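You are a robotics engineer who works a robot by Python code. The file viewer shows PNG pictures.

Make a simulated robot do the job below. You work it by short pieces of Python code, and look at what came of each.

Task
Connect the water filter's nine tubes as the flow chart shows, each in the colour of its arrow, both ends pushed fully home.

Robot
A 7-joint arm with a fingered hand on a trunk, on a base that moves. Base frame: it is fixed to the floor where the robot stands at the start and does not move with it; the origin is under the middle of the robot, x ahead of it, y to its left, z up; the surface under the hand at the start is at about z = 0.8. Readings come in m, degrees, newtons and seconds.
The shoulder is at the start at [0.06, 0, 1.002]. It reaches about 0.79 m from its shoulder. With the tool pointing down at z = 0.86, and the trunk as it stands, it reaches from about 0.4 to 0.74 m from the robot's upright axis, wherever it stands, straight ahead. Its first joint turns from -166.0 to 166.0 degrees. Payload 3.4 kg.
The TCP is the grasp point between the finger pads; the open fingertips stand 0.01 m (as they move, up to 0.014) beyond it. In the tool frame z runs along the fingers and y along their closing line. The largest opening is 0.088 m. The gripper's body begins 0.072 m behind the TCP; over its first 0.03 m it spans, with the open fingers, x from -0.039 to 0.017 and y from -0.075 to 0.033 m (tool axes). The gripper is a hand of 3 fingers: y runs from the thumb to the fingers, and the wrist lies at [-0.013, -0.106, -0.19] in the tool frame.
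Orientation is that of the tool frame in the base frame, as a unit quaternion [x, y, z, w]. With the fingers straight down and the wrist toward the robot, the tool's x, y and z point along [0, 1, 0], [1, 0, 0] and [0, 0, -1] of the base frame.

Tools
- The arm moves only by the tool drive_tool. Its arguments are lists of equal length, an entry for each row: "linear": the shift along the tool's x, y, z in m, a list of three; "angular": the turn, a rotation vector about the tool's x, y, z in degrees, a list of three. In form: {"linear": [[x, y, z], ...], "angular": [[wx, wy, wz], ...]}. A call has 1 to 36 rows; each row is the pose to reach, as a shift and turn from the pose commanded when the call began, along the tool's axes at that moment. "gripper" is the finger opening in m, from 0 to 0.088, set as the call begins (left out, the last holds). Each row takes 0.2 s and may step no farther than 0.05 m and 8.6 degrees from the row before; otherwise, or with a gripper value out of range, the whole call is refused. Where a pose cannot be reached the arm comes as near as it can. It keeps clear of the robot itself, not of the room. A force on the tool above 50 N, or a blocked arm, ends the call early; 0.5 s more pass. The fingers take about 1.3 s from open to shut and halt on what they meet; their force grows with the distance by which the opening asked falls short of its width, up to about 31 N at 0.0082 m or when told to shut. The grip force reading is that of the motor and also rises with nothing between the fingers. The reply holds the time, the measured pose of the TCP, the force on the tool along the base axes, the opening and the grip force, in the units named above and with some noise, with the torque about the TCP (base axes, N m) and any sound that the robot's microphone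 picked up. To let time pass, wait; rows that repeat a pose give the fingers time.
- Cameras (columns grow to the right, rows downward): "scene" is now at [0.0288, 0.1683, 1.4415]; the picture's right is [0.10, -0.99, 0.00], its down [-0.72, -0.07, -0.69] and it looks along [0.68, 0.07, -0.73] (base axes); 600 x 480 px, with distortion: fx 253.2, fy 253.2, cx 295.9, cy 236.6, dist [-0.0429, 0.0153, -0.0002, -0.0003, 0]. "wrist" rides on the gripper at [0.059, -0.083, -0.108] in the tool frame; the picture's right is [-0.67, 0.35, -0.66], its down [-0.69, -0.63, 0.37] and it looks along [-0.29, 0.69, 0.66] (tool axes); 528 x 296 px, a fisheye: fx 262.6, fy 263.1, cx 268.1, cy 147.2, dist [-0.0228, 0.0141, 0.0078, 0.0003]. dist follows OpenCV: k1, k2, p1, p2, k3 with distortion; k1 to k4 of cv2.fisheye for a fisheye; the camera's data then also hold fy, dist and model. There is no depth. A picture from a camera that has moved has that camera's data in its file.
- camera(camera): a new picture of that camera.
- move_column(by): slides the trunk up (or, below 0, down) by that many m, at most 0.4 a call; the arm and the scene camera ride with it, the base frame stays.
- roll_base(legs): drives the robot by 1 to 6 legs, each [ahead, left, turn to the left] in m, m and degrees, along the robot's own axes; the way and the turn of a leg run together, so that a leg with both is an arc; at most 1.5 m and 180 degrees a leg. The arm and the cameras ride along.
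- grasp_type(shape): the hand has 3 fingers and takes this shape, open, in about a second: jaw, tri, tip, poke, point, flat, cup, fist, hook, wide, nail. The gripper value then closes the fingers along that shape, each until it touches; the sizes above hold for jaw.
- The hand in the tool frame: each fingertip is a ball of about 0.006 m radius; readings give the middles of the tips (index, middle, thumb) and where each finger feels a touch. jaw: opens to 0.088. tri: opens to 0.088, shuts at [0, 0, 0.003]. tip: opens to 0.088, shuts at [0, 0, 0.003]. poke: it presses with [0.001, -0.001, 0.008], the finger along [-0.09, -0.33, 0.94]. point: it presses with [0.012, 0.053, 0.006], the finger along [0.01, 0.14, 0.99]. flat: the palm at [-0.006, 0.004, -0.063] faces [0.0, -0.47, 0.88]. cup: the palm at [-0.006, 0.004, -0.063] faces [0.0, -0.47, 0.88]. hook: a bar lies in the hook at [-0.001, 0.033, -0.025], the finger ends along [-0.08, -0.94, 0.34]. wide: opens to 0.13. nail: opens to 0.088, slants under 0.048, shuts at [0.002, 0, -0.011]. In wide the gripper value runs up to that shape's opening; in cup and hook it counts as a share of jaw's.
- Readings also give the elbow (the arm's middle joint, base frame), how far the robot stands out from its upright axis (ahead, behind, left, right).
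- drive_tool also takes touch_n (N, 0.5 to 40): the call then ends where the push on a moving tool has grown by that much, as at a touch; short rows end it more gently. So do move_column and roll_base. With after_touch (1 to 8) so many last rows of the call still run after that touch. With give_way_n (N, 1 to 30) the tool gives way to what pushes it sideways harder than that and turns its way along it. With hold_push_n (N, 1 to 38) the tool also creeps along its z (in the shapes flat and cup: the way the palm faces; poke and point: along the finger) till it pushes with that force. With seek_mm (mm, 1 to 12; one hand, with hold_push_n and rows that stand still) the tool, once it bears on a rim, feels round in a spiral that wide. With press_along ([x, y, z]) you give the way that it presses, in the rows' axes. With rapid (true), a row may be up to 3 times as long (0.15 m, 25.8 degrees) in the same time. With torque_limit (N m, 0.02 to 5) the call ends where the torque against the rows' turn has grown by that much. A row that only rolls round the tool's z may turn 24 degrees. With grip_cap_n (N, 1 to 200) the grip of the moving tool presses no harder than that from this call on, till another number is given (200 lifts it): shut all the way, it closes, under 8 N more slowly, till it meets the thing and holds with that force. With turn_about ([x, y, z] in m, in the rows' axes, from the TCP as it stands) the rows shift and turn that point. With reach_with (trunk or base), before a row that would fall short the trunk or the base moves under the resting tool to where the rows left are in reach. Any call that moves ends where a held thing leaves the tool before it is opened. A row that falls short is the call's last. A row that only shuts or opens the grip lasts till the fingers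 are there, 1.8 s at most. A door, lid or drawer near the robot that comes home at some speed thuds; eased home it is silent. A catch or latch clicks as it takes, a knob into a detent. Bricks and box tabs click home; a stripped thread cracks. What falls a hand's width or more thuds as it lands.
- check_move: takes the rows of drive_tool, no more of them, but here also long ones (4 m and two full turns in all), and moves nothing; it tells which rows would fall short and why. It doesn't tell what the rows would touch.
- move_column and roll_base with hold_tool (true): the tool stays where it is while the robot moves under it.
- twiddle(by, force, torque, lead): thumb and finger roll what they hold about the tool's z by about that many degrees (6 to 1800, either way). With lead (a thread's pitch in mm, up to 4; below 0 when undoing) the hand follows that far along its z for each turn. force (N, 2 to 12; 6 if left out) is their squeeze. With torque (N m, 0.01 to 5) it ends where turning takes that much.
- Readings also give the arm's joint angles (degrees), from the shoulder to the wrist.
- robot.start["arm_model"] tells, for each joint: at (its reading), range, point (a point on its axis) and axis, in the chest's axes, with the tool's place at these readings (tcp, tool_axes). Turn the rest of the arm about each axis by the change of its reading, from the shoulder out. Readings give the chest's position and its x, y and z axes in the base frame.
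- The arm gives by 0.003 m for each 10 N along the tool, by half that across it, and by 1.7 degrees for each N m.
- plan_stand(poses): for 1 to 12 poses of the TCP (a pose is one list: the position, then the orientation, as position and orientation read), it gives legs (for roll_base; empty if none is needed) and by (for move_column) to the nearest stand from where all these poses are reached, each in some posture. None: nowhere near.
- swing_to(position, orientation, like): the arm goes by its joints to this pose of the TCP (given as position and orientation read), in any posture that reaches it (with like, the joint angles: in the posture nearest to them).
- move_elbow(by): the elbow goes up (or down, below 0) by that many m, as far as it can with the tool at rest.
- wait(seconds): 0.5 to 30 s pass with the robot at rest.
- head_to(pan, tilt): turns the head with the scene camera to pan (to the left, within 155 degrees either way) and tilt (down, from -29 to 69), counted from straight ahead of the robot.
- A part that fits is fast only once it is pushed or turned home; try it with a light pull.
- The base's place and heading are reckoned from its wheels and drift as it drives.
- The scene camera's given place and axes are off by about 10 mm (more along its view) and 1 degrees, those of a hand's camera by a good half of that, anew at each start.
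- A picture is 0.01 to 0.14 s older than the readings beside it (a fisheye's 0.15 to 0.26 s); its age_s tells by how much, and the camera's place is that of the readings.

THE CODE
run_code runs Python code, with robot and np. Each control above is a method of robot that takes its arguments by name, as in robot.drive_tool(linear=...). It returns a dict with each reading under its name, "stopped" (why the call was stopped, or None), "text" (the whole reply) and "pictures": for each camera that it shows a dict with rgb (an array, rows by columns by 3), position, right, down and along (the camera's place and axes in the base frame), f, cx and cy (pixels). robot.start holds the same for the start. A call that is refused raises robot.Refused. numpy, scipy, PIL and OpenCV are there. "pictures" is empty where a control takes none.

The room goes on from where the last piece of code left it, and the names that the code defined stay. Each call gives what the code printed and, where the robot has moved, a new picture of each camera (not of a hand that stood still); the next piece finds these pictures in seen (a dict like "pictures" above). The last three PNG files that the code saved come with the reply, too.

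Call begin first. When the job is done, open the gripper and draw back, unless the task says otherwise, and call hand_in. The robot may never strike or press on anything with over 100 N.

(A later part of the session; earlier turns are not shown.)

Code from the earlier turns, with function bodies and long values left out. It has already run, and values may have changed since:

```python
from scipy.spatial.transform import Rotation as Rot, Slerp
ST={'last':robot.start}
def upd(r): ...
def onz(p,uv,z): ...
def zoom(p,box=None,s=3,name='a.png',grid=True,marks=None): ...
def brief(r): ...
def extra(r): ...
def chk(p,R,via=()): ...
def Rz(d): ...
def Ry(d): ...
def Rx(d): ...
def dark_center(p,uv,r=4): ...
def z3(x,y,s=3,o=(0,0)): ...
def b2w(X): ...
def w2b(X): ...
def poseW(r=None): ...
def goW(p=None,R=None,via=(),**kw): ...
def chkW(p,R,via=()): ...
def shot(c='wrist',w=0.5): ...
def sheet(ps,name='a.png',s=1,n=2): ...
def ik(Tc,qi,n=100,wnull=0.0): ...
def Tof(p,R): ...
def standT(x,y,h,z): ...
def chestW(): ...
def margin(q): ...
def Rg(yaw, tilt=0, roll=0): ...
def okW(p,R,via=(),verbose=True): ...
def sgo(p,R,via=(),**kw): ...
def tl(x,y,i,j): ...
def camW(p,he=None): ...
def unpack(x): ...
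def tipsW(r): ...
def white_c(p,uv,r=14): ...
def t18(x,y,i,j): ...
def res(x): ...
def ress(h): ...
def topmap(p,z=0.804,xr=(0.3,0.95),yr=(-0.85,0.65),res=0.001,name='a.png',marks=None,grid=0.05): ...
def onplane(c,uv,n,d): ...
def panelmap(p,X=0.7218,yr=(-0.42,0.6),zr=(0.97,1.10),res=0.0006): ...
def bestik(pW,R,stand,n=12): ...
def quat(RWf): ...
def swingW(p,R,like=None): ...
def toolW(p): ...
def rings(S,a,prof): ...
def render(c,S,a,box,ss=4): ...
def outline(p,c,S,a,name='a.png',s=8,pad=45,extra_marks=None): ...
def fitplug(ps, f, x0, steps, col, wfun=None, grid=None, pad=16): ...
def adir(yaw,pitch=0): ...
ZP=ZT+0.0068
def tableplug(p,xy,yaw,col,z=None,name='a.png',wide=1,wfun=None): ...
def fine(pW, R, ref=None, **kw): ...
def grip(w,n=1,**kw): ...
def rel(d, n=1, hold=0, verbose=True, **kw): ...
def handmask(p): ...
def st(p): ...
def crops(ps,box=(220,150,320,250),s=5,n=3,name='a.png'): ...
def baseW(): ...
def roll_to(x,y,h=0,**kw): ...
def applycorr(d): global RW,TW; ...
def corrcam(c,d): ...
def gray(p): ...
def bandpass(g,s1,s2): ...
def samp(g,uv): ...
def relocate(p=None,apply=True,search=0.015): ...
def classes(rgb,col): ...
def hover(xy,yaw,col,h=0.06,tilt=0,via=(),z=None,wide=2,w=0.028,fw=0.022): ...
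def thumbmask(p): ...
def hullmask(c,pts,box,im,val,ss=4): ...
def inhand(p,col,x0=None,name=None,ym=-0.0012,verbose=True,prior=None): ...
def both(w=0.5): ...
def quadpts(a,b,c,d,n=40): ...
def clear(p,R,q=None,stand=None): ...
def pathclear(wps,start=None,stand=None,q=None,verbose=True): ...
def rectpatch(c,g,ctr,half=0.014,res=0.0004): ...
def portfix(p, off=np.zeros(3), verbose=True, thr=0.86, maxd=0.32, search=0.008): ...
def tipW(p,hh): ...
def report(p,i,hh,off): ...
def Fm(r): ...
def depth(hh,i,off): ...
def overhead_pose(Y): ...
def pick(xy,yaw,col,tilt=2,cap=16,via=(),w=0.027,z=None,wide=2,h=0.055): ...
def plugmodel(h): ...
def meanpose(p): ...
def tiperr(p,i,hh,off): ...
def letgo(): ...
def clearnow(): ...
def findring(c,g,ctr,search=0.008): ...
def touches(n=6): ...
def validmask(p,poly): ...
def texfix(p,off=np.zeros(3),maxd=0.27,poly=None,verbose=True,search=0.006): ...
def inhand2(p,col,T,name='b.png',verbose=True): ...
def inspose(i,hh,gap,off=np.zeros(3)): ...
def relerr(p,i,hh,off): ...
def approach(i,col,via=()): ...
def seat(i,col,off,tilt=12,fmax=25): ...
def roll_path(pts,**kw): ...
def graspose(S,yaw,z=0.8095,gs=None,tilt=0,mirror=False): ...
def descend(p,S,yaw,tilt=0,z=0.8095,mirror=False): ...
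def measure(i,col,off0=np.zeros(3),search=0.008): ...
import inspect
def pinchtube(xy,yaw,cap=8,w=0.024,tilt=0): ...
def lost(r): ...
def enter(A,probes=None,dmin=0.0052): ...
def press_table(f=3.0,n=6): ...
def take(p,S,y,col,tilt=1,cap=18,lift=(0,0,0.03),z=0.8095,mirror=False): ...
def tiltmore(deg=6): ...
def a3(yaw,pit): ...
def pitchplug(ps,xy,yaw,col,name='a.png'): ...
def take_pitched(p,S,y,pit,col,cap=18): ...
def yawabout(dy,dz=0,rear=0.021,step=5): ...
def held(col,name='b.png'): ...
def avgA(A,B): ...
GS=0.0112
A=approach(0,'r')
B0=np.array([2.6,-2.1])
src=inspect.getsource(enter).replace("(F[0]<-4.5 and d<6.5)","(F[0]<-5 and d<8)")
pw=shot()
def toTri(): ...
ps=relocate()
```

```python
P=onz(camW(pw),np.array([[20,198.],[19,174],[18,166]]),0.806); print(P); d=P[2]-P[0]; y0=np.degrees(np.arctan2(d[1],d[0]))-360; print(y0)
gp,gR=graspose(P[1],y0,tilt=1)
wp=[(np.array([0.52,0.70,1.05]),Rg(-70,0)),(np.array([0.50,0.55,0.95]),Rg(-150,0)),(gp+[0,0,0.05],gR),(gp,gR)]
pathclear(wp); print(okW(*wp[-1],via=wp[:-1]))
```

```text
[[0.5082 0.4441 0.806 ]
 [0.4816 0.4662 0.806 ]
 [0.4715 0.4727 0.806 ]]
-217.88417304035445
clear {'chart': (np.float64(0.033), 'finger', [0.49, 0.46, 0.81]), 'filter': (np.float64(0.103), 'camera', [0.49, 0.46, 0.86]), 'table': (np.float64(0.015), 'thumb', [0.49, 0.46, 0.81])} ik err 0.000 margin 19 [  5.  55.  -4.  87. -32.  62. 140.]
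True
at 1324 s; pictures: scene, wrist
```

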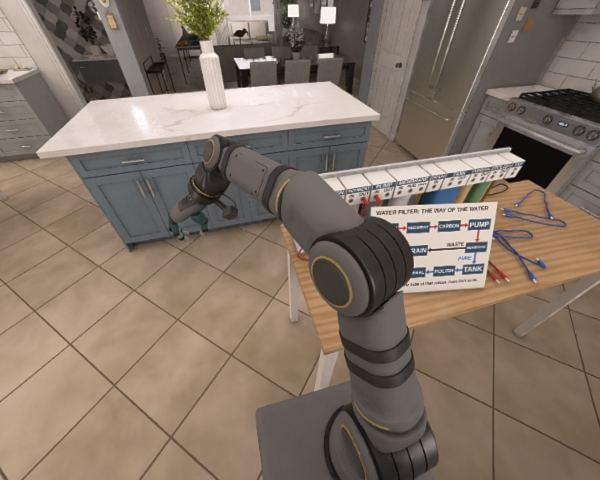

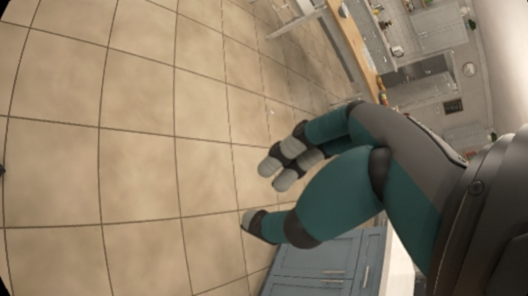

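```python
p,S,y=hover(P[1][:2],y0,'r',h=0.05,tilt=1,w=0.023,via=wp[:2])
```

```text
t=1330.6 p=[0.293  0.6228 0.8578] F=[0.5, -0.1, -0.8] w=0.0255 ff=0.0 q=[1.6, 45.0, -6.7, 95.7, -29.3, 63.7, 138.7] stopped=None err mm [-0.1 -1.  -1.7] deg 0.2 ["joints allow a turn about the tool's z of: [100.0, -70.0]"]
plug [0.4824 0.4644 0.8063] yaw -216.3 loss 233.2
at 1331 s; pictures: scene, wrist, a.png
```

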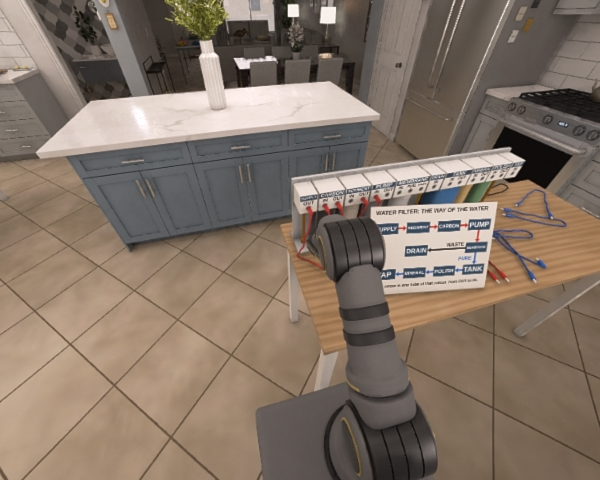

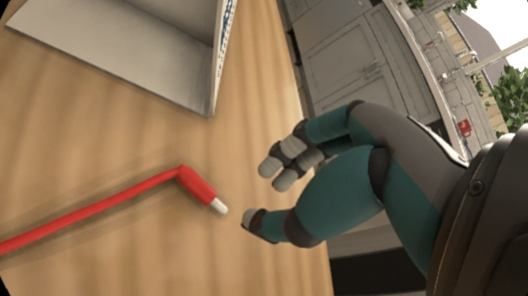

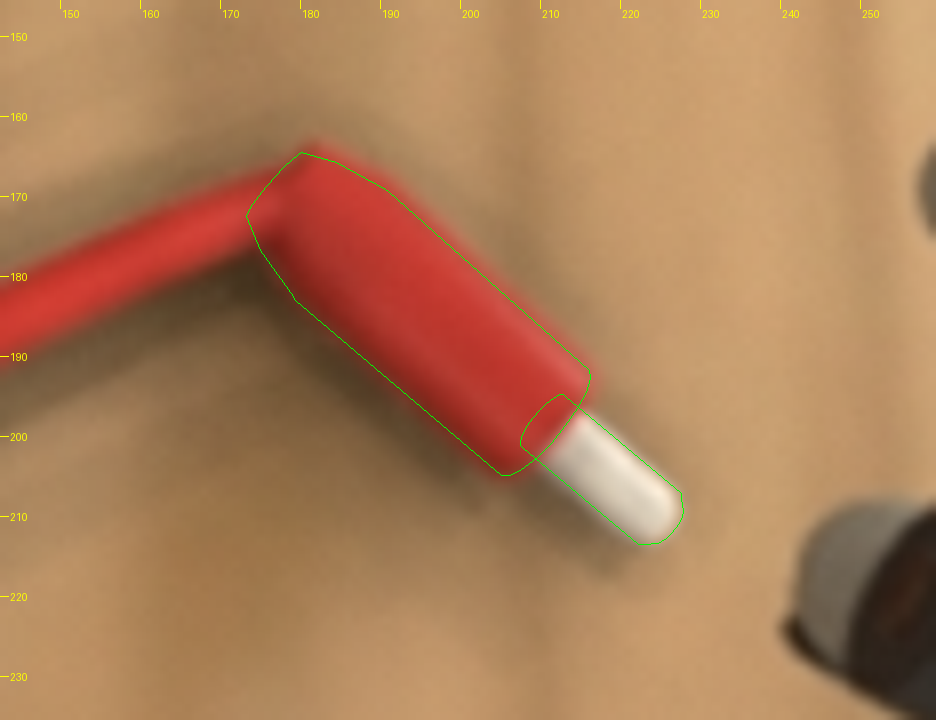

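```python
def good(hh): 
    w=ST['last']['width']
    ok=hh is not None and w>0.0074 and 2.3<hh['x'][1]*1000<5.6 and abs(hh['x'][2])<6 and -15<hh['x'][0]*1000<-9.5
    print('  grip good' if ok else '  GRIP DOUBTFUL'); return ok
hh=take(p,S,y,'r',tilt=1,cap=17)
if good(hh):
    wp=[(np.array([0.50,0.50,0.98]),Rg(-190,0)),(np.array([0.54,0.52,1.12]),Rg(-120,0)),(np.array([0.56,0.50,1.14]),Rg(-45,0))]
    pathclear(wp)
    r=sgo(*wp[-1],via=wp[:-1],step=0.02,astep=6,hold=1)
    hh=held('r'); good(hh)
```

```text
{'chart': (0.031, 'finger'), 'filter': (0.113, 'camera'), 'table': (0.015, 'thumb')}
  lateral err [0.8 0.9] h 0.0120
t=1335.1 W=[0.4904 0.4592 0.8098] F=[-1.  -0.4  2.5] w=0.0218 ff=0.0 ['touch: [-, -, [0.0032, -0.0201, 0.0095]]', "stopped in row 6: the force on the tool changed by as much as was asked; the commanded pose now lies on the row's line, as far along as the tool got"]
  on table z 0.8097 Fz 2.3 [[0.0119, 0.0177, 0.0097], None, [0.0031, -0.0217, 0.01]]
  t=1339.3 w=0.0073 ff=17.0 ti
  in hand: shoulder -12.0 z 5.0 pitch 4.5 kink -100 | touch y -1.7 z 3.1 yaw -1.9 pitch 3.2 tip [-28.   -0.8   5.6] loss 15
  GRIP DOUBTFUL
at 1339 s; pictures: scene, wrist, b.png
```

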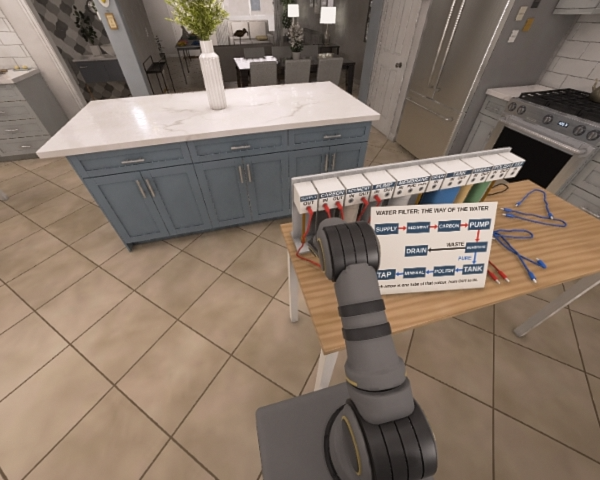

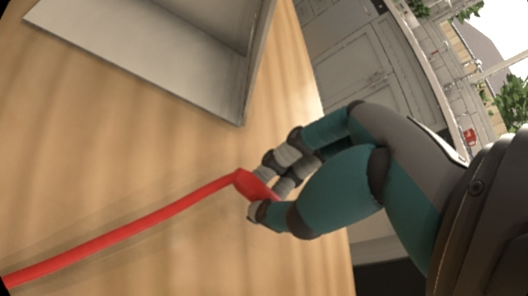

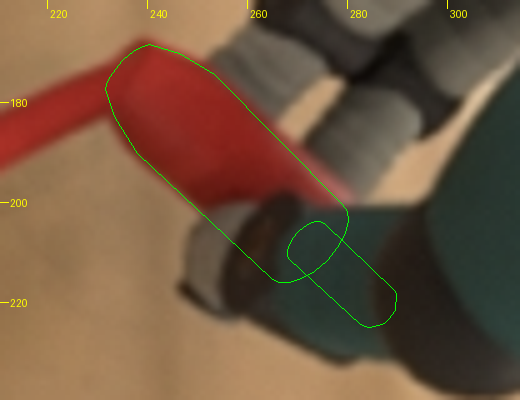

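```python
def regrip(col,h=0.03,cap=17,w=0.018,shift=0.0,push=5):
    r=rel([0,0,-h+0.004],3,verbose=False); r=rel([0,0,-0.006],4,touch_n=2.5,verbose=False)
    upd(robot.drive_tool(linear=[[0,0,0]]*2,angular=[[0,0,0]]*2,gripper=w))
    if shift: upd(robot.drive_tool(linear=[[shift,0,-0.001]],angular=[[0,0,0]]))
    press_table()
    r=upd(robot.drive_tool(linear=[[0,0,0]]*3,angular=[[0,0,0]]*3,gripper=0.0,grip_cap_n=cap,hold_push_n=push)); print('  closed w',r['width'],r['fingertips'])
    rel([0,0,h],3,verbose=False)
    return held(col)
hh=regrip('r'); good(hh); print(ST['last']['fingertips'])
```

```text
on table z 0.8102 Fz 3.2 [[0.0089, 0.0158, 0.0098], None, None]
  closed w 0.0083 [[0.0068, 0.009, 0.0032], [-0.0079, 0.0077, 0.0032], [-0.0001, -0.0125, 0.0011]]
  t=1349.8 w=0.0075 ff=16.6 ti
  in hand: shoulder -13.3 z 5.0 pitch 3.5 kink -99 | touch y -2.4 z 2.8 yaw 0.5 pitch 1.6 tip [-29.3  -2.6   5.1] loss 16
  grip good
[[0.0082, 0.0076, 0.0027], [-0.0068, 0.0086, 0.0031], [-0.0017, -0.0128, 0.0014]]
at 1350 s; pictures: scene, wrist, b.png
```

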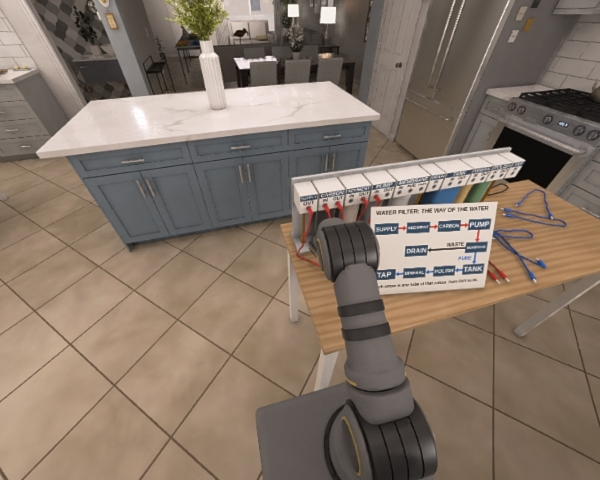

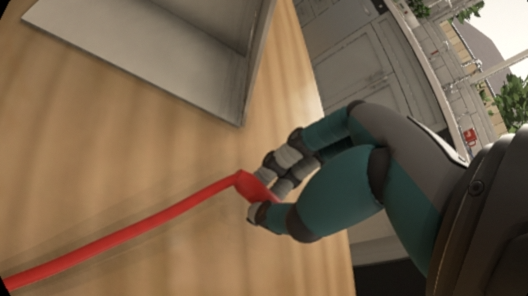

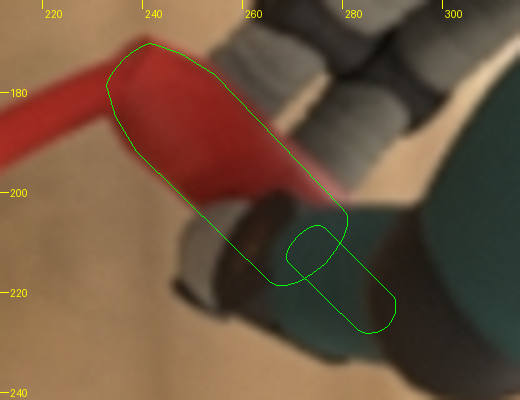

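```python
wp=[(np.array([0.50,0.50,0.98]),Rg(-190,0)),(np.array([0.54,0.52,1.12]),Rg(-120,0)),(np.array([0.56,0.50,1.14]),Rg(-45,0))]
pathclear(wp)
r=sgo(*wp[-1],via=wp[:-1],step=0.025,astep=7,hold=1,grip_cap_n=15)
roll_to(0.04,0.27,0,hold_tool=True)
hh=held('r'); good(hh)
roll_to(0.15,0.25,0,hold_tool=True)
r=upd(robot.head_to(pan=5,tilt=45))
ps=relocate(); print(poseW()[0],ST['last']['joint angles'])
hh=held('r'); good(hh)
```

```text
clear {'chart': (np.float64(0.051), 'finger', [0.49, 0.46, 0.86]), 'filter': (np.float64(0.105), 'camera', [0.49, 0.47, 0.88]), 'table': (np.float64(0.063), 'thumb', [0.49, 0.46, 0.86])} ik err 0.000 margin 36 [ 23.  21.  -5.  76.  39.  74. -81.]
t=1355.7 p=[0.3635 0.6798 1.1408] F=[-0.2, -0.7, 0.3] w=0.0071 ff=14.7 q=[21.9, 21.2, -6.5, 76.3, 39.7, 74.5, -81.7] stopped=None err mm [-1.4  0.   0.8] deg 0.5 ['touch: [[0.0066, 0.0047, 0.0029], [-0.0083, 0.005, 0.0033], [-0.0007, -0.0089, 0.003]]', "joints allow a turn about the tool's z of: [170.0, -50.0]"]
base [ 0.0413  0.2663 -0.0707] stopped None ['touch: [[0.0061, 0.0048, 0.004], [-0.0078, 0.0046, 0.0041], [-0.0016, -0.0081, 0.0027]]'] w 0.0078
  t=1365.7 w=0.0077 ff=15.0 ti
  in hand: shoulder -13.8 z 4.3 pitch -2.0 kink -95 | touch y -2.3 z 2.5 yaw 0.0 pitch -0.4 tip [-29.8  -2.3   2.5] loss 61
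  grip good
base [0.1518 0.2525 0.1921] stopped None ['touch: [[0.0057, 0.004, 0.0022], [-0.0071, 0.0051, 0.0029], [-0.0012, -0.0098, 0.0016]]'] w 0.0086
relocate [-0.0005  0.0018  0.0273] scores [ 0.    0.97  0.97  0.85  0.39  0.04  0.31 -0.12  0.12  0.64  0.19 -0.58]
base [0.1513 0.2544 0.2194]
[0.559  0.5005 1.1412] [-17.9, -4.3, 11.2, 107.4, 15.7, 41.5, -24.3]
  t=1372.1 w=0.0075 ff=14.9 ti
  in hand: shoulder -13.1 z 4.3 pitch -2.5 kink -94 | touch y -2.3 z 2.2 yaw -0.3 pitch 2.8 tip [-29.1  -2.1   2.4] loss 63
  grip good
at 1372 s; pictures: scene, wrist, b.png
```

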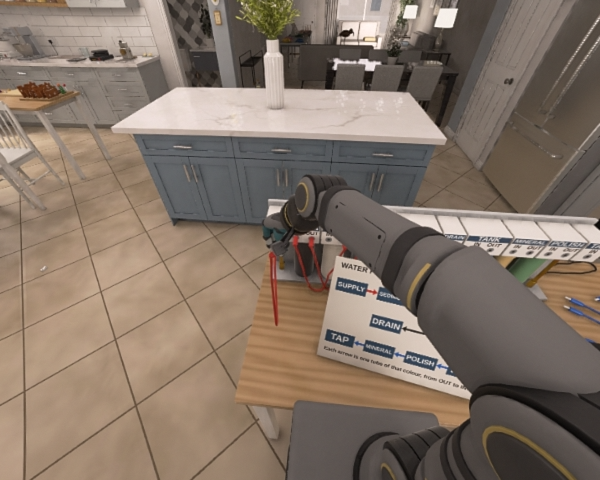

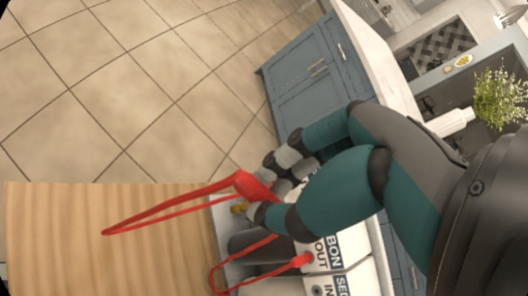

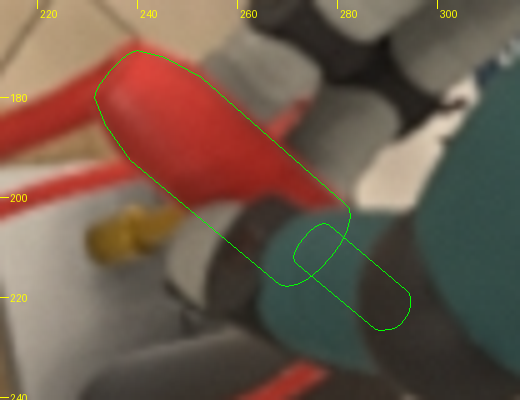

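```python
wp=[(np.array([0.66,0.48,1.12]),Rg(-12,0)),(np.array([0.665,0.40,1.10]),Rg(0,0))]
A=approach(3,'r',via=wp)
```

```text
clear {'chart': (np.float64(0.031), 'thumb', [0.66, 0.38, 1.03]), 'filter': (np.float64(0.043), 'palm', [0.66, 0.38, 1.03]), 'table': (np.float64(0.232), 'thumb', [0.66, 0.38, 1.03])} ik err 0.000 margin 38 [   3.   31.    7.   83.   36.   68. -101.]
  texfix mm [ 0.2 -1.7  0.2] n 1658 rms 0.38
  in hand: shoulder -12.9 z 3.8 pitch -0.8 kink -93 | touch y -2.7 z 2.4 yaw -1.4 pitch 2.3 tip [-28.9  -2.    2.8] loss 63
at 1379 s; pictures: scene, wrist, b.png, a.png
```

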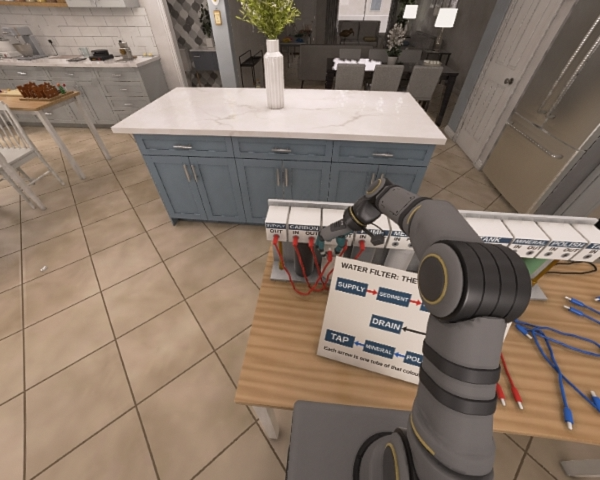

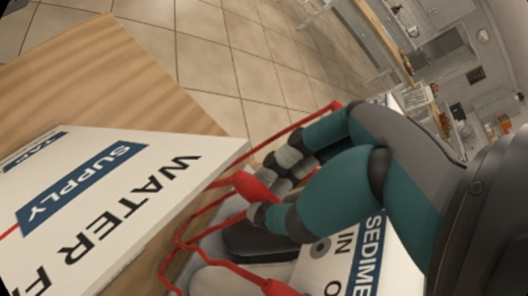

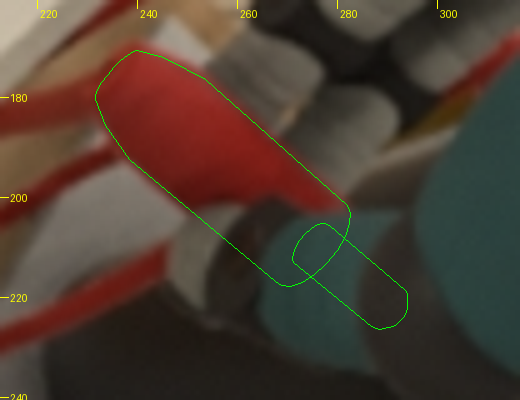

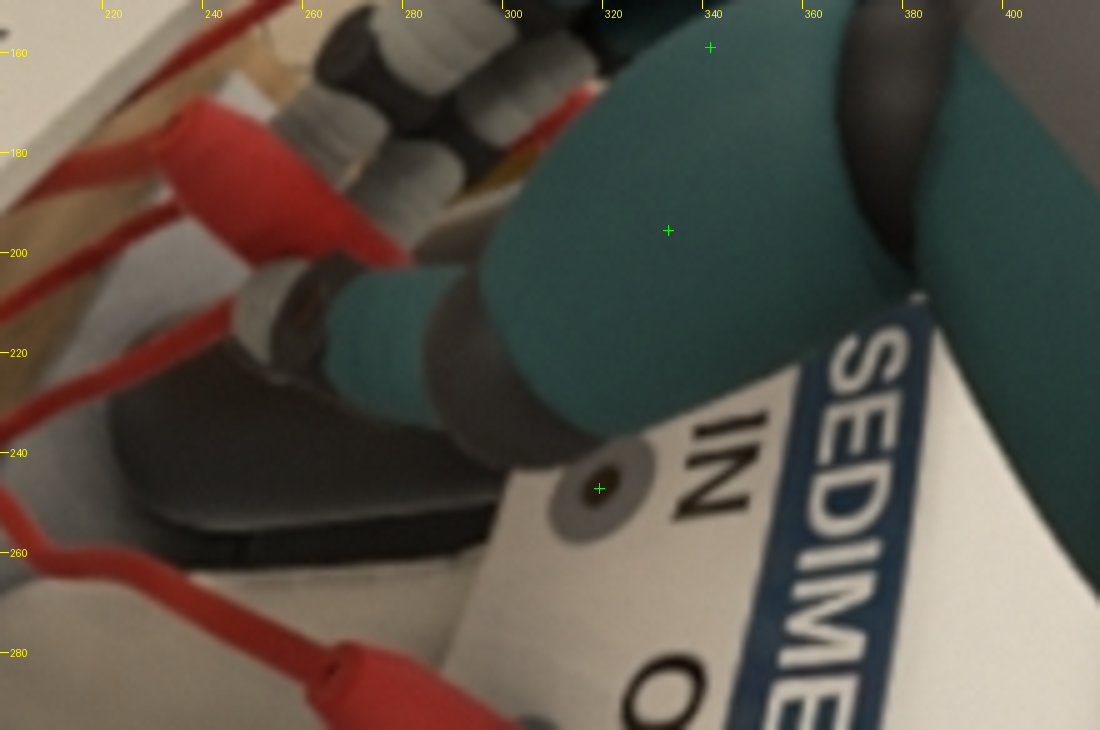

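```python
ok=enter(A); print(ok)
```

```text
probe [ 2.6 -2.1] tip-port [ 4.8  3.3 -5.5] [-1.3  0.   0. ] touch w 0.0084
  probe [ 1.3 -0.6] tip-port [ 4.5  2.6 -2.7] [-1.2  0.3 -0.4] touch w 0.0083
  probe [ 4.  -3.9] tip-port [ 6.1  4.7 -8.1] [-1.1 -0.3 -0.4] touch w 0.0073
    4.7 [-4.1  0.4 -0.6] ;    4.9 [-5.3  0.1 -0.5] ;
  final tip-port [ 5.5  5.  -6.3] w 0.0073
  probe [ 4.2 -0.6] tip-port [ 4.9  4.6 -3.5] [-1.1  0.1 -0.1] touch w 0.0081
  probe [ 0.8 -3.6] tip-port [ 4.8  2.7 -5.8] [-1.   0.1 -0.3] touch w 0.0081
  probe [-0.2  1.1] tip-port [ 6.9  0.6 -0.7] [-0.8  0.5 -0.2] None w 0.0081
    8.7 [-1.7 -0.1  0.2] ;    8.9 [-3.8 -0.2 -0.1] ;    11.5 [-3.3 -0.3 -0.1] ;    12.9 [-4.  -0.2 -0.5] ;    13.3 [-5.5  0.2 -0.6] ;    14.7 [-7.3 -0.5  0.2] ;
  final tip-port [15.1  2.3 -0.9] w 0.0084
True
at 1415 s; pictures: scene, wrist, c.png
```

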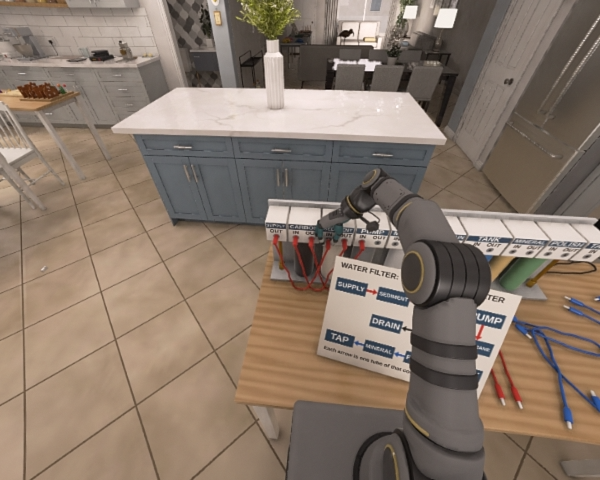

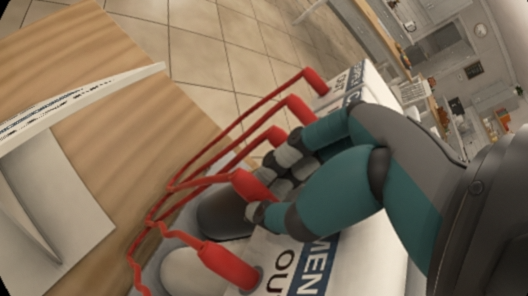

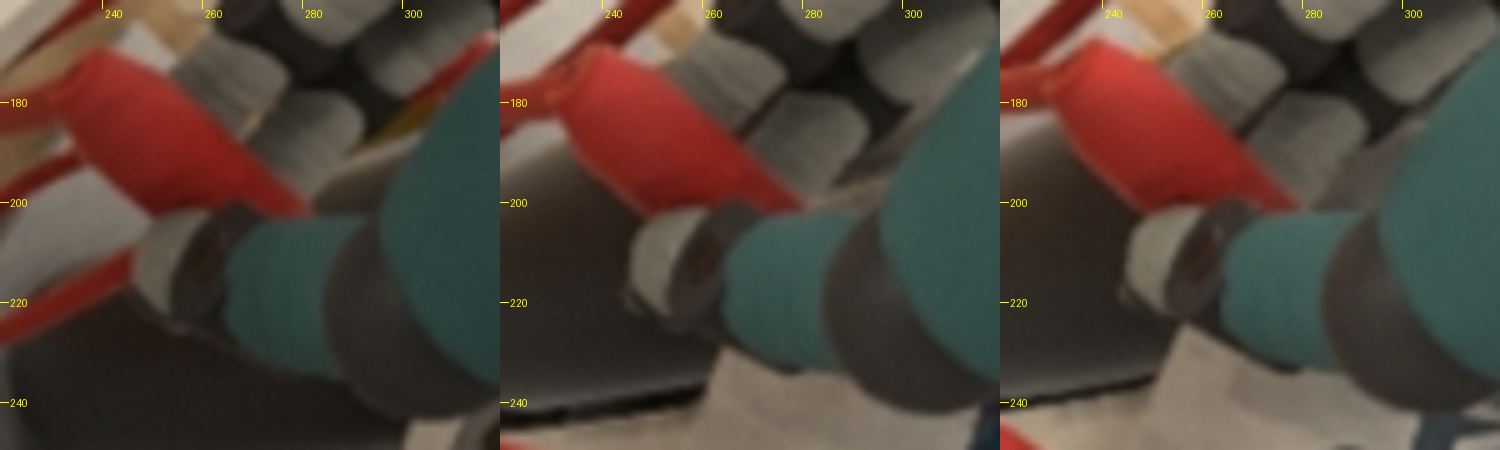

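```python
TGT=np.array([2.2,-1.1])/1000
PROBES=[np.array(d)/1000 for d in [(0,0),(0,-2.0),(0,2.0),(-2.0,0.3),(2.0,-0.3),(-1.8,-2.2),(1.8,2.2),(-1.8,2.6),(1.8,-2.6)]]
def enter(A,probes=None,dmin=0.0056):
    probes=probes or PROBES
    i,off,hh,p=A['i'],A['off'],A['hh'],A['p']
    pp,R=inspose(i,hh,0.005,off); pp=pp+[0,TGT[0],TGT[1]]; pt,Rt=toolW(p)
    Rd=Rt.T@R; d=Rt.T@(pp-pt); n=3
    rv=np.degrees(Rot.from_matrix(Rd).as_rotvec())
    r=upd(robot.drive_tool(linear=[(d*(k+1)/n).tolist() for k in range(n)]+[d.tolist()],angular=[(rv*(k+1)/n).tolist() for k in range(n)]+[rv.tolist()]))
    A['ps']=[]
    def dep(p): return (relerr(p,i,hh,off)+depth(hh,i,off)/1000)/2
    es=[dep(shot()) for k in range(2)]; e=np.mean(es,0); print('  at gap',(np.array(es)*1000).round(1).tolist())
    last=(e[1:]-TGT)*0.8; x0=e[0]
    for pb in probes:
        d=np.array(pb)-last; last=np.array(pb)
        rel([0,d[0],d[1]],1,hold=1,verbose=False)
        r=rel([0.0125-(x0+0.005)*0.7,0,0],10,touch_n=2.0,verbose=False); x0=-0.005
        if lost(r): print('LOST',r['text'][:200]); return False
        p=shot(); A['ps'].append(p); e=dep(p); F=Fm(p['r']); print('  probe',np.round(np.array(pb)*1000,1),'tip-port',(e*1000).round(1),F.round(1),r['stopped'] and 'touch','w %.4f'%r['width'])
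        if e[0]>dmin or (not r['stopped'] and F[0]>-2):
            for k in range(10):
                r=rel([0.0016,np.clip(F[1]*0.00025,-0.0005,0.0005),np.clip((F[2]+0.2)*0.00025,-0.0005,0.0005)],1,hold=2,verbose=False)
                if lost(r): print('LOST'); return False
                F=Fm(r); d=depth(hh,i,off)[0]; print('    %.1f'%d,F.round(1),[l for l in extra(r) if l.startswith(('heard','stop'))] or '',end=';')
                if F[0]<-6.5 or d>15 or (F[0]<-4.5 and d<7.5): break
            p=shot(); A['ps'].append(p); e=dep(p); print('\n  final tip-port',(e*1000).round(1),'w %.4f'%r['width']); A['p2']=p; A['e']=e
            crops([A['p']]+A['ps'][-2:],box=(220,160,320,250),name='c.png')
            if e[0]>0.0092: return True
            rel([-0.002,0,0],1,verbose=False); e[0]-=0.001
        rel([-0.005-max(e[0],0),0,0],2,hold=1,verbose=False)
    crops([A['p']]+A['ps'][-2:],box=(220,160,320,250),name='c.png')
    print('  NOT IN'); return False
letgo()
pw=shot(); zoom(pw,(180,130,380,296),s=4,name='a.png')
```

```text
at 1420 s; pictures: scene, wrist, a.png
```

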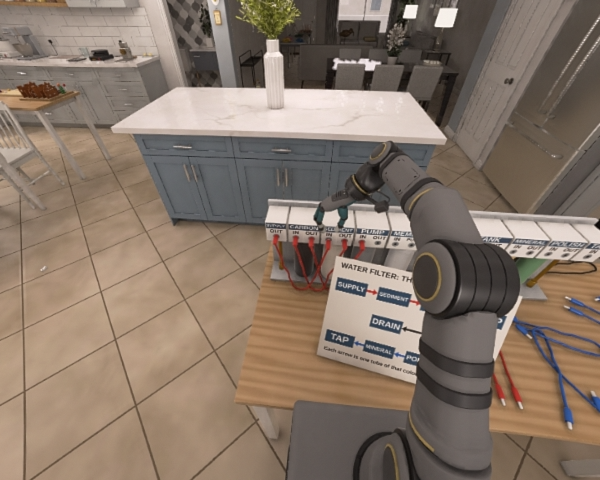

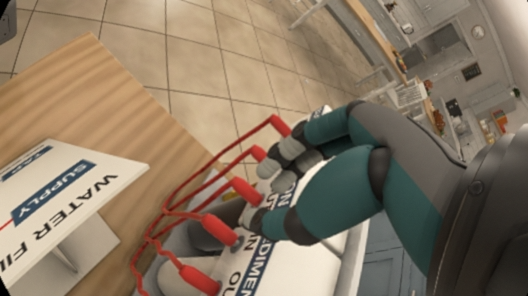

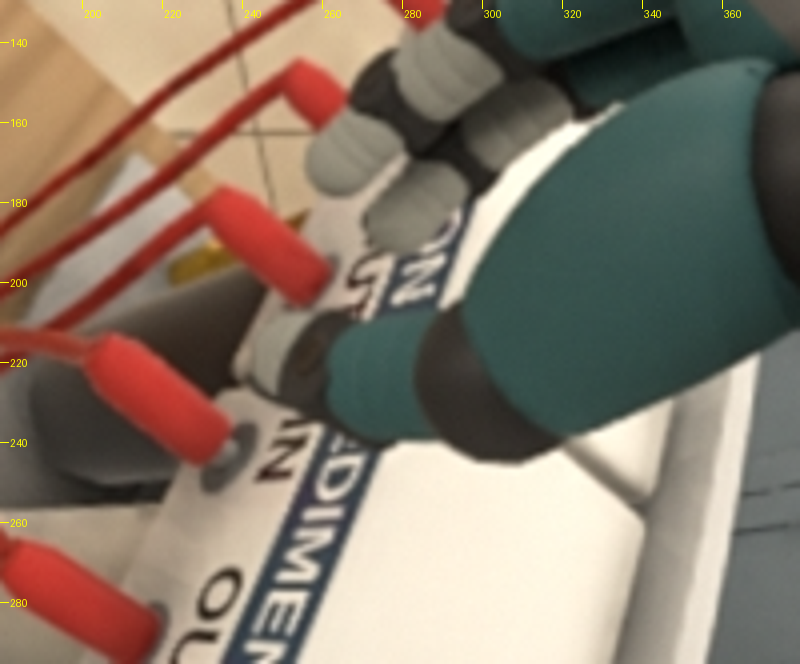

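```python
seat(3,'r',A['off']+[0.001,0,0],tilt=9)
```

```text
tips [[0.0016, 0.0033, 0.0028], [-0.0069, -0.0029, -0.0442], [-0.0011, -0.0037, 0.0012]]
clear {'chart': (np.float64(0.029), 'thumb', [0.67, 0.38, 1.02]), 'filter': (np.float64(0.017), 'tip', [0.69, 0.38, 1.02]), 'table': (np.float64(0.23), 'thumb', [0.67, 0.38, 1.02])} ik err 0.000 margin 50 [   7.   31.   12.   84.   35.   60. -106.]
  texfix mm [ 1.9 -2.8  0.3] n 1066 rms 0.38
  to axis [  0.2  -0.2 -17.5]
  contact at [-0.0446 -0.0003  0.0003] touch
-0.5:4  1.3:5  1.6:7  2.0:9  2.5:11  2.3:14  6.5:12 ['heard: snap'] 6.4:10  6.4:12  6.6:15  7.6:18  7.7:20  7.9:21  8.0:23  8.5:27  
  F [-27.2  -1.8  -0.7] SNAP
at 1446 s; pictures: scene, wrist, c.png
```

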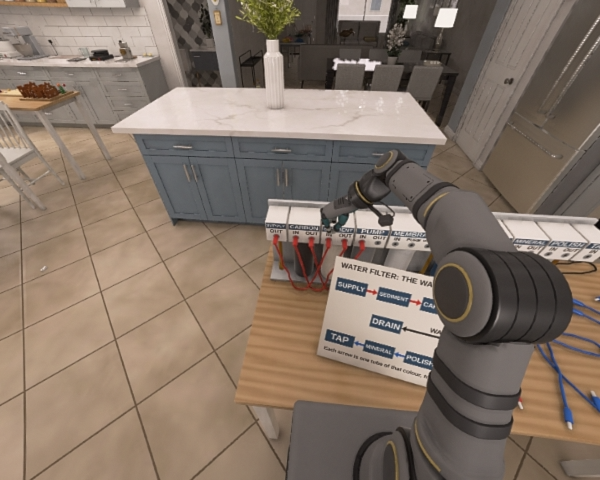

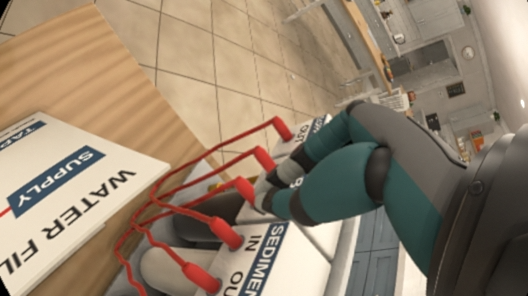

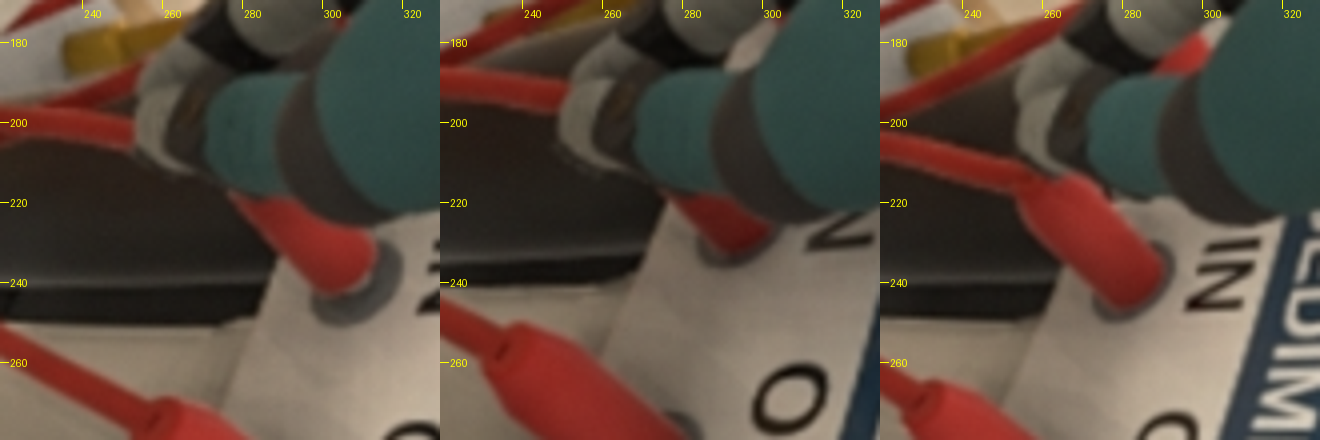

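```python
toTri()
r=sgo(np.array([0.62,0.42,1.25]),Rg(-30,0),verbose=False)
roll_path([(-0.02,0.25),(-0.03,-0.22)])
r=upd(robot.head_to(pan=-8,tilt=48))
try: upd(robot.move_elbow(by=-0.1))
except robot.Refused as e: print(e)
ps=relocate()
topmap(ps,z=0.804,xr=(0.25,0.80),yr=(-0.60,0.05),res=0.0007,name='a.png')
```

```text
base [-0.0272  0.2499  0.2449] stopped None [] w 0.0226
base [-0.0334 -0.2147 -0.0488] stopped None [] w 0.0226
relocate [ 0.0025  0.0039 -0.4197] scores [0.97 0.95 0.95 0.85 0.88 0.96 0.95 0.96 0.93 0.94 0.92 0.96]
base [-0.0329 -0.2111 -0.4685]
at 1461 s; pictures: scene, wrist, a.png
```

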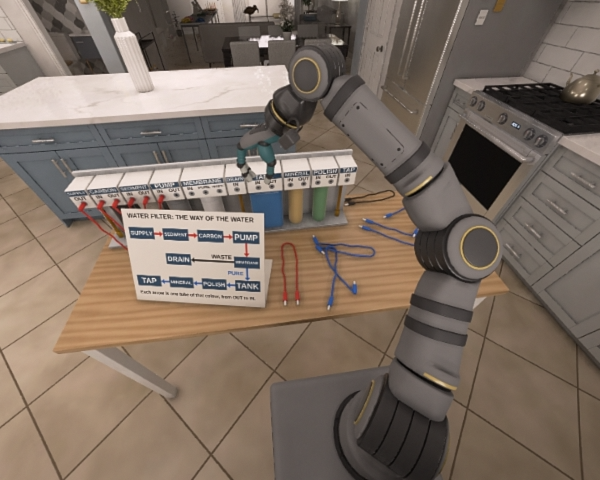

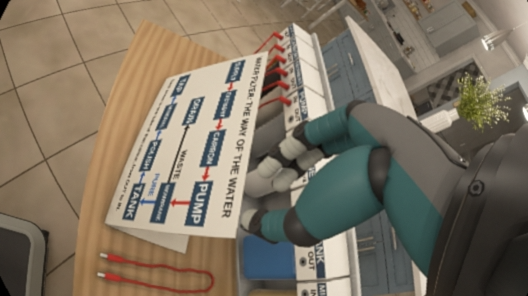

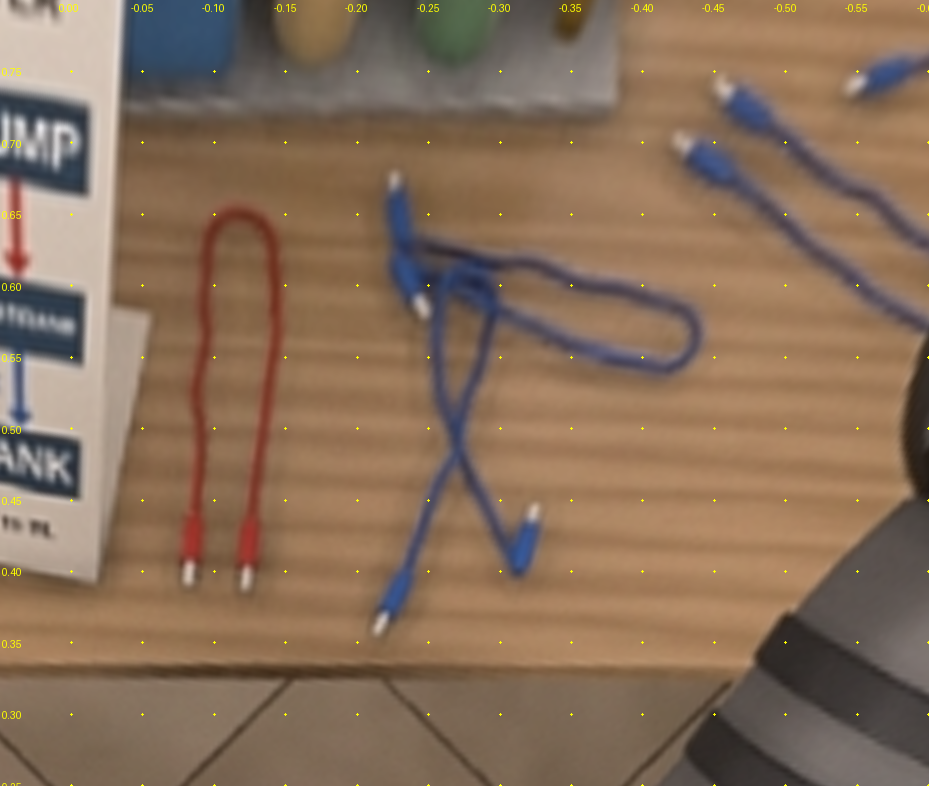

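```python
def poke(xy,path,yaw=-70,tilt=0,via=(),look=True):
    r=upd(robot.grasp_type(shape='poke')); R=Rg(yaw,tilt); ft=np.array([0.002,0.002,0.0023])
    t=np.array([xy[0],xy[1],0.826])-R@ft
    wp=list(via)+[(t+[0,0,0.03],R),(t,R)]
    w,_,_=pathclear(wp+[(t+[0,0,-0.02],R)]+[(np.array([a,b,0.806])-R@ft,R) for a,b in path])
    if min(w['chart'][0],w['filter'][0])<0.008: print('too near'); return
    sgo(*wp[-1],via=wp[:-1],step=0.03,hold=1,verbose=False)
    pa=shot(); pt,Rt=toolW(pa); e=np.array([xy[0],xy[1],0.806])-(0.5*pt+0.5*poseW()[0]+Rt@ft)
    rel([e[0],e[1],-0.004],1,hold=1,verbose=False)
    r=rel([0,0,e[2]+0.002],6,touch_n=1.5); rel([0,0,0.0008],1,verbose=False)
    ps=[shot()]; cur=np.array(xy,float)
    for q in path:
        d=np.array(q)-cur; cur=np.array(q,float); r=rel([d[0],d[1],0],max(2,int(np.linalg.norm(d)/0.006)),touch_n=3,verbose=False)
        if r['stopped']: print(r['stopped'][:60])
    ps.append(shot()); rel([0,0,0.05],3,verbose=False); pa=shot()
    crops(ps,box=(150,100,330,280),s=3,name='b.png',n=2)
    c=np.array(path[-1]); topmap(pa,z=0.806,xr=(c[0]-0.08,c[0]+0.1),yr=(c[1]-0.09,c[1]+0.09),res=0.0003,name='a.png',grid=0.02)
    return pa
pa=poke((0.395,-0.110),[(0.397,-0.135),(0.408,-0.162)],yaw=-80,via=[(np.array([0.45,-0.14,1.05]),Rg(-60,0))])
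```

```text
clear {'chart': (np.float64(0.063), 'finger', [0.39, -0.11, 0.83]), 'filter': (np.float64(0.23), 'finger', [0.45, -0.14, 1.05]), 'table': (np.float64(0.014), 'thumb', [0.41, -0.16, 0.81])} ik err 0.000 margin 10 [  60.   70.   60.  132. -141.   44.   90.]
t=1469.1 W=[ 0.392  -0.1093  0.809 ] F=[0.  0.9 2.1] w=0.0000 ff=0.0 ['touch: [[0.004, 0.0014, 0.0089], -, -]', "stopped in row 6: the force on the tool changed by as much as was asked; the commanded pose now lies on the row's line, as far along as the tool got"]
at 1476 s; pictures: scene, wrist, b.png, a.png
```

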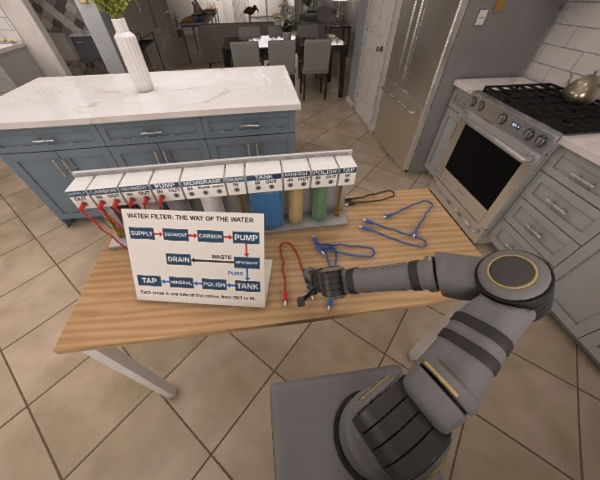

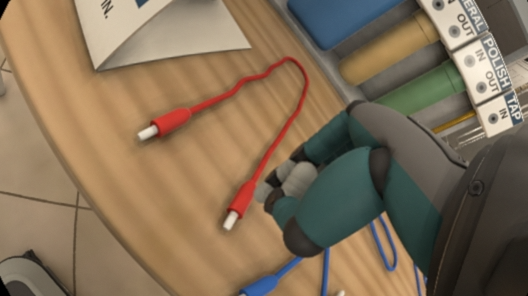

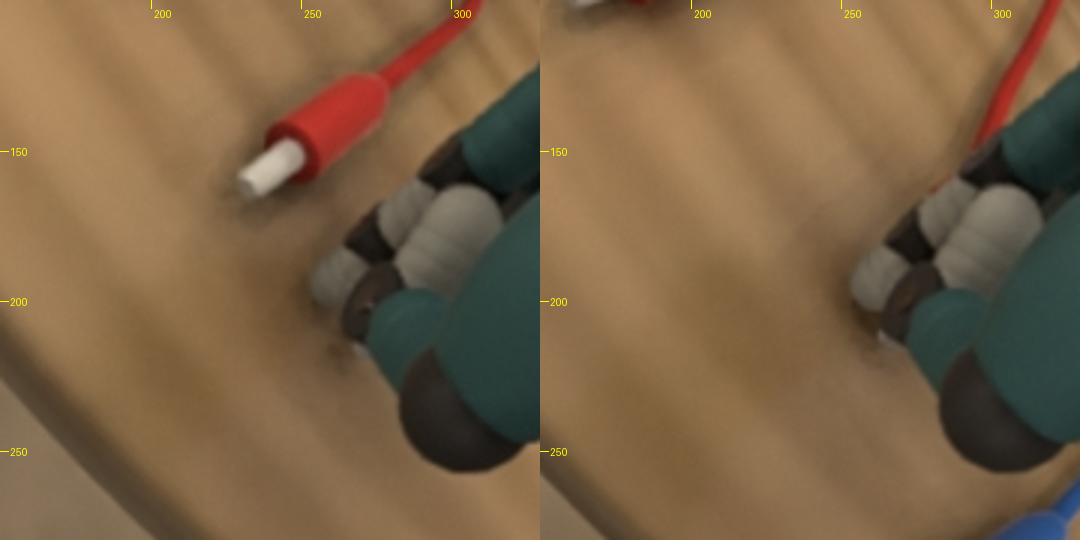

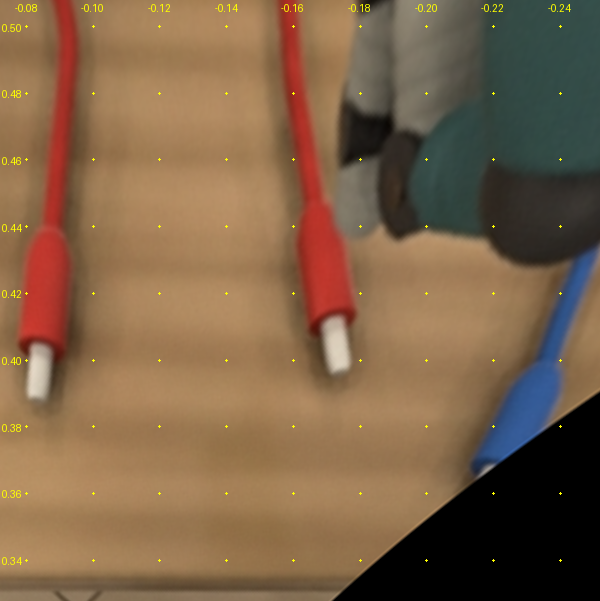

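```python
upd(robot.grasp_type(shape='tri')); upd(robot.drive_tool(linear=[[0,0,0]],angular=[[0,0,0]],gripper=0.024,grip_cap_n=17))
gp,gR=graspose([0.413,-0.172,ZP],-169,tilt=1)
wp=[(np.array([0.42,-0.19,0.90]),Rg(-125,0)),(gp+[0,0,0.05],gR),(gp,gR)]
pathclear(wp); print(okW(*wp[-1],via=wp[:-1]))
p,S,y=hover((0.413,-0.172),-169,'r',h=0.05,tilt=1,w=0.023,via=wp[:1])
```

```text
clear {'chart': (np.float64(0.009), 'camera', [0.42, -0.17, 0.83]), 'filter': (np.float64(0.228), 'camera', [0.42, -0.17, 0.86]), 'table': (np.float64(0.015), 'thumb', [0.42, -0.17, 0.81])} ik err 0.000 margin 11 [  30.   78.   64.  104. -102.   95.  152.]
True
t=1483.1 p=[ 0.4574 -0.0098  0.8575] F=[0.0, -0.5, -0.4] w=0.0232 ff=0.1 q=[35.0, 72.1, 69.6, 112.2, -97.0, 98.0, 152.7] stopped=None err mm [ 2.8 -0.1 -2. ] deg 0.4 ["joints allow a turn about the tool's z of: [30.0, -360.0]"]
plug [ 0.4113 -0.1698  0.8063] yaw -170.2 loss 305.9
at 1484 s; pictures: scene, wrist, a.png
```

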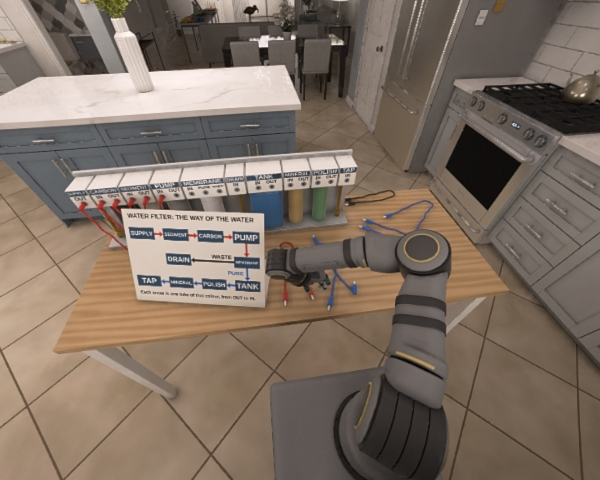

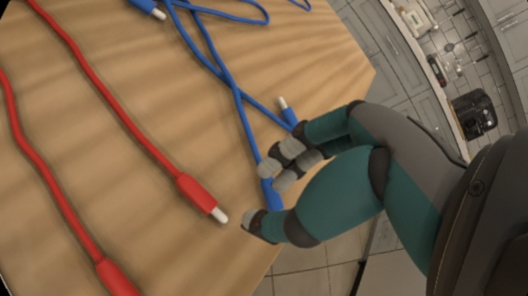

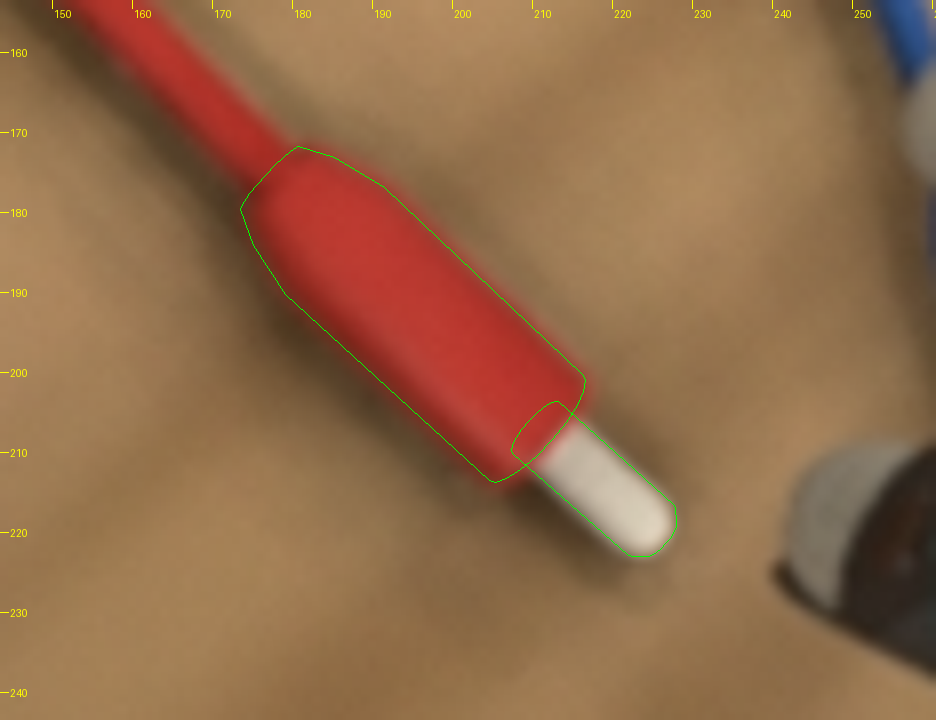

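```python
Sg=S-adir(y)*GS+adir(-176)*GS
hh=take(p,Sg,-176,'r',tilt=1,cap=17); good(hh)
```

```text
{'chart': (0.018, 'camera'), 'filter': (0.229, 'camera'), 'table': (0.015, 'thumb')}
  lateral err [ 1.6 -1.8] h 0.0125
t=1486.9 W=[ 0.4211 -0.1672  0.81  ] F=[0.2 0.7 0.6] w=0.0237 ff=0.0 ['touch: [[0.0113, 0.0178, 0.0098], -, -]', "stopped in row 6: the force on the tool changed by as much as was asked; the commanded pose now lies on the row's line, as far along as the tool got"]
  on table z 0.8101 Fz 4.2 [None, None, [0.0038, -0.0208, 0.0102]]
  t=1493.7 w=0.0056 ff=16.9 ti
  in hand: shoulder -11.8 z 4.7 pitch -0.0 kink -10 | touch y -0.3 z 2.8 yaw -1.7 pitch 1.2 tip [-27.8   0.5   3.6] loss 6
  GRIP DOUBTFUL
at 1494 s; pictures: scene, wrist, b.png
```

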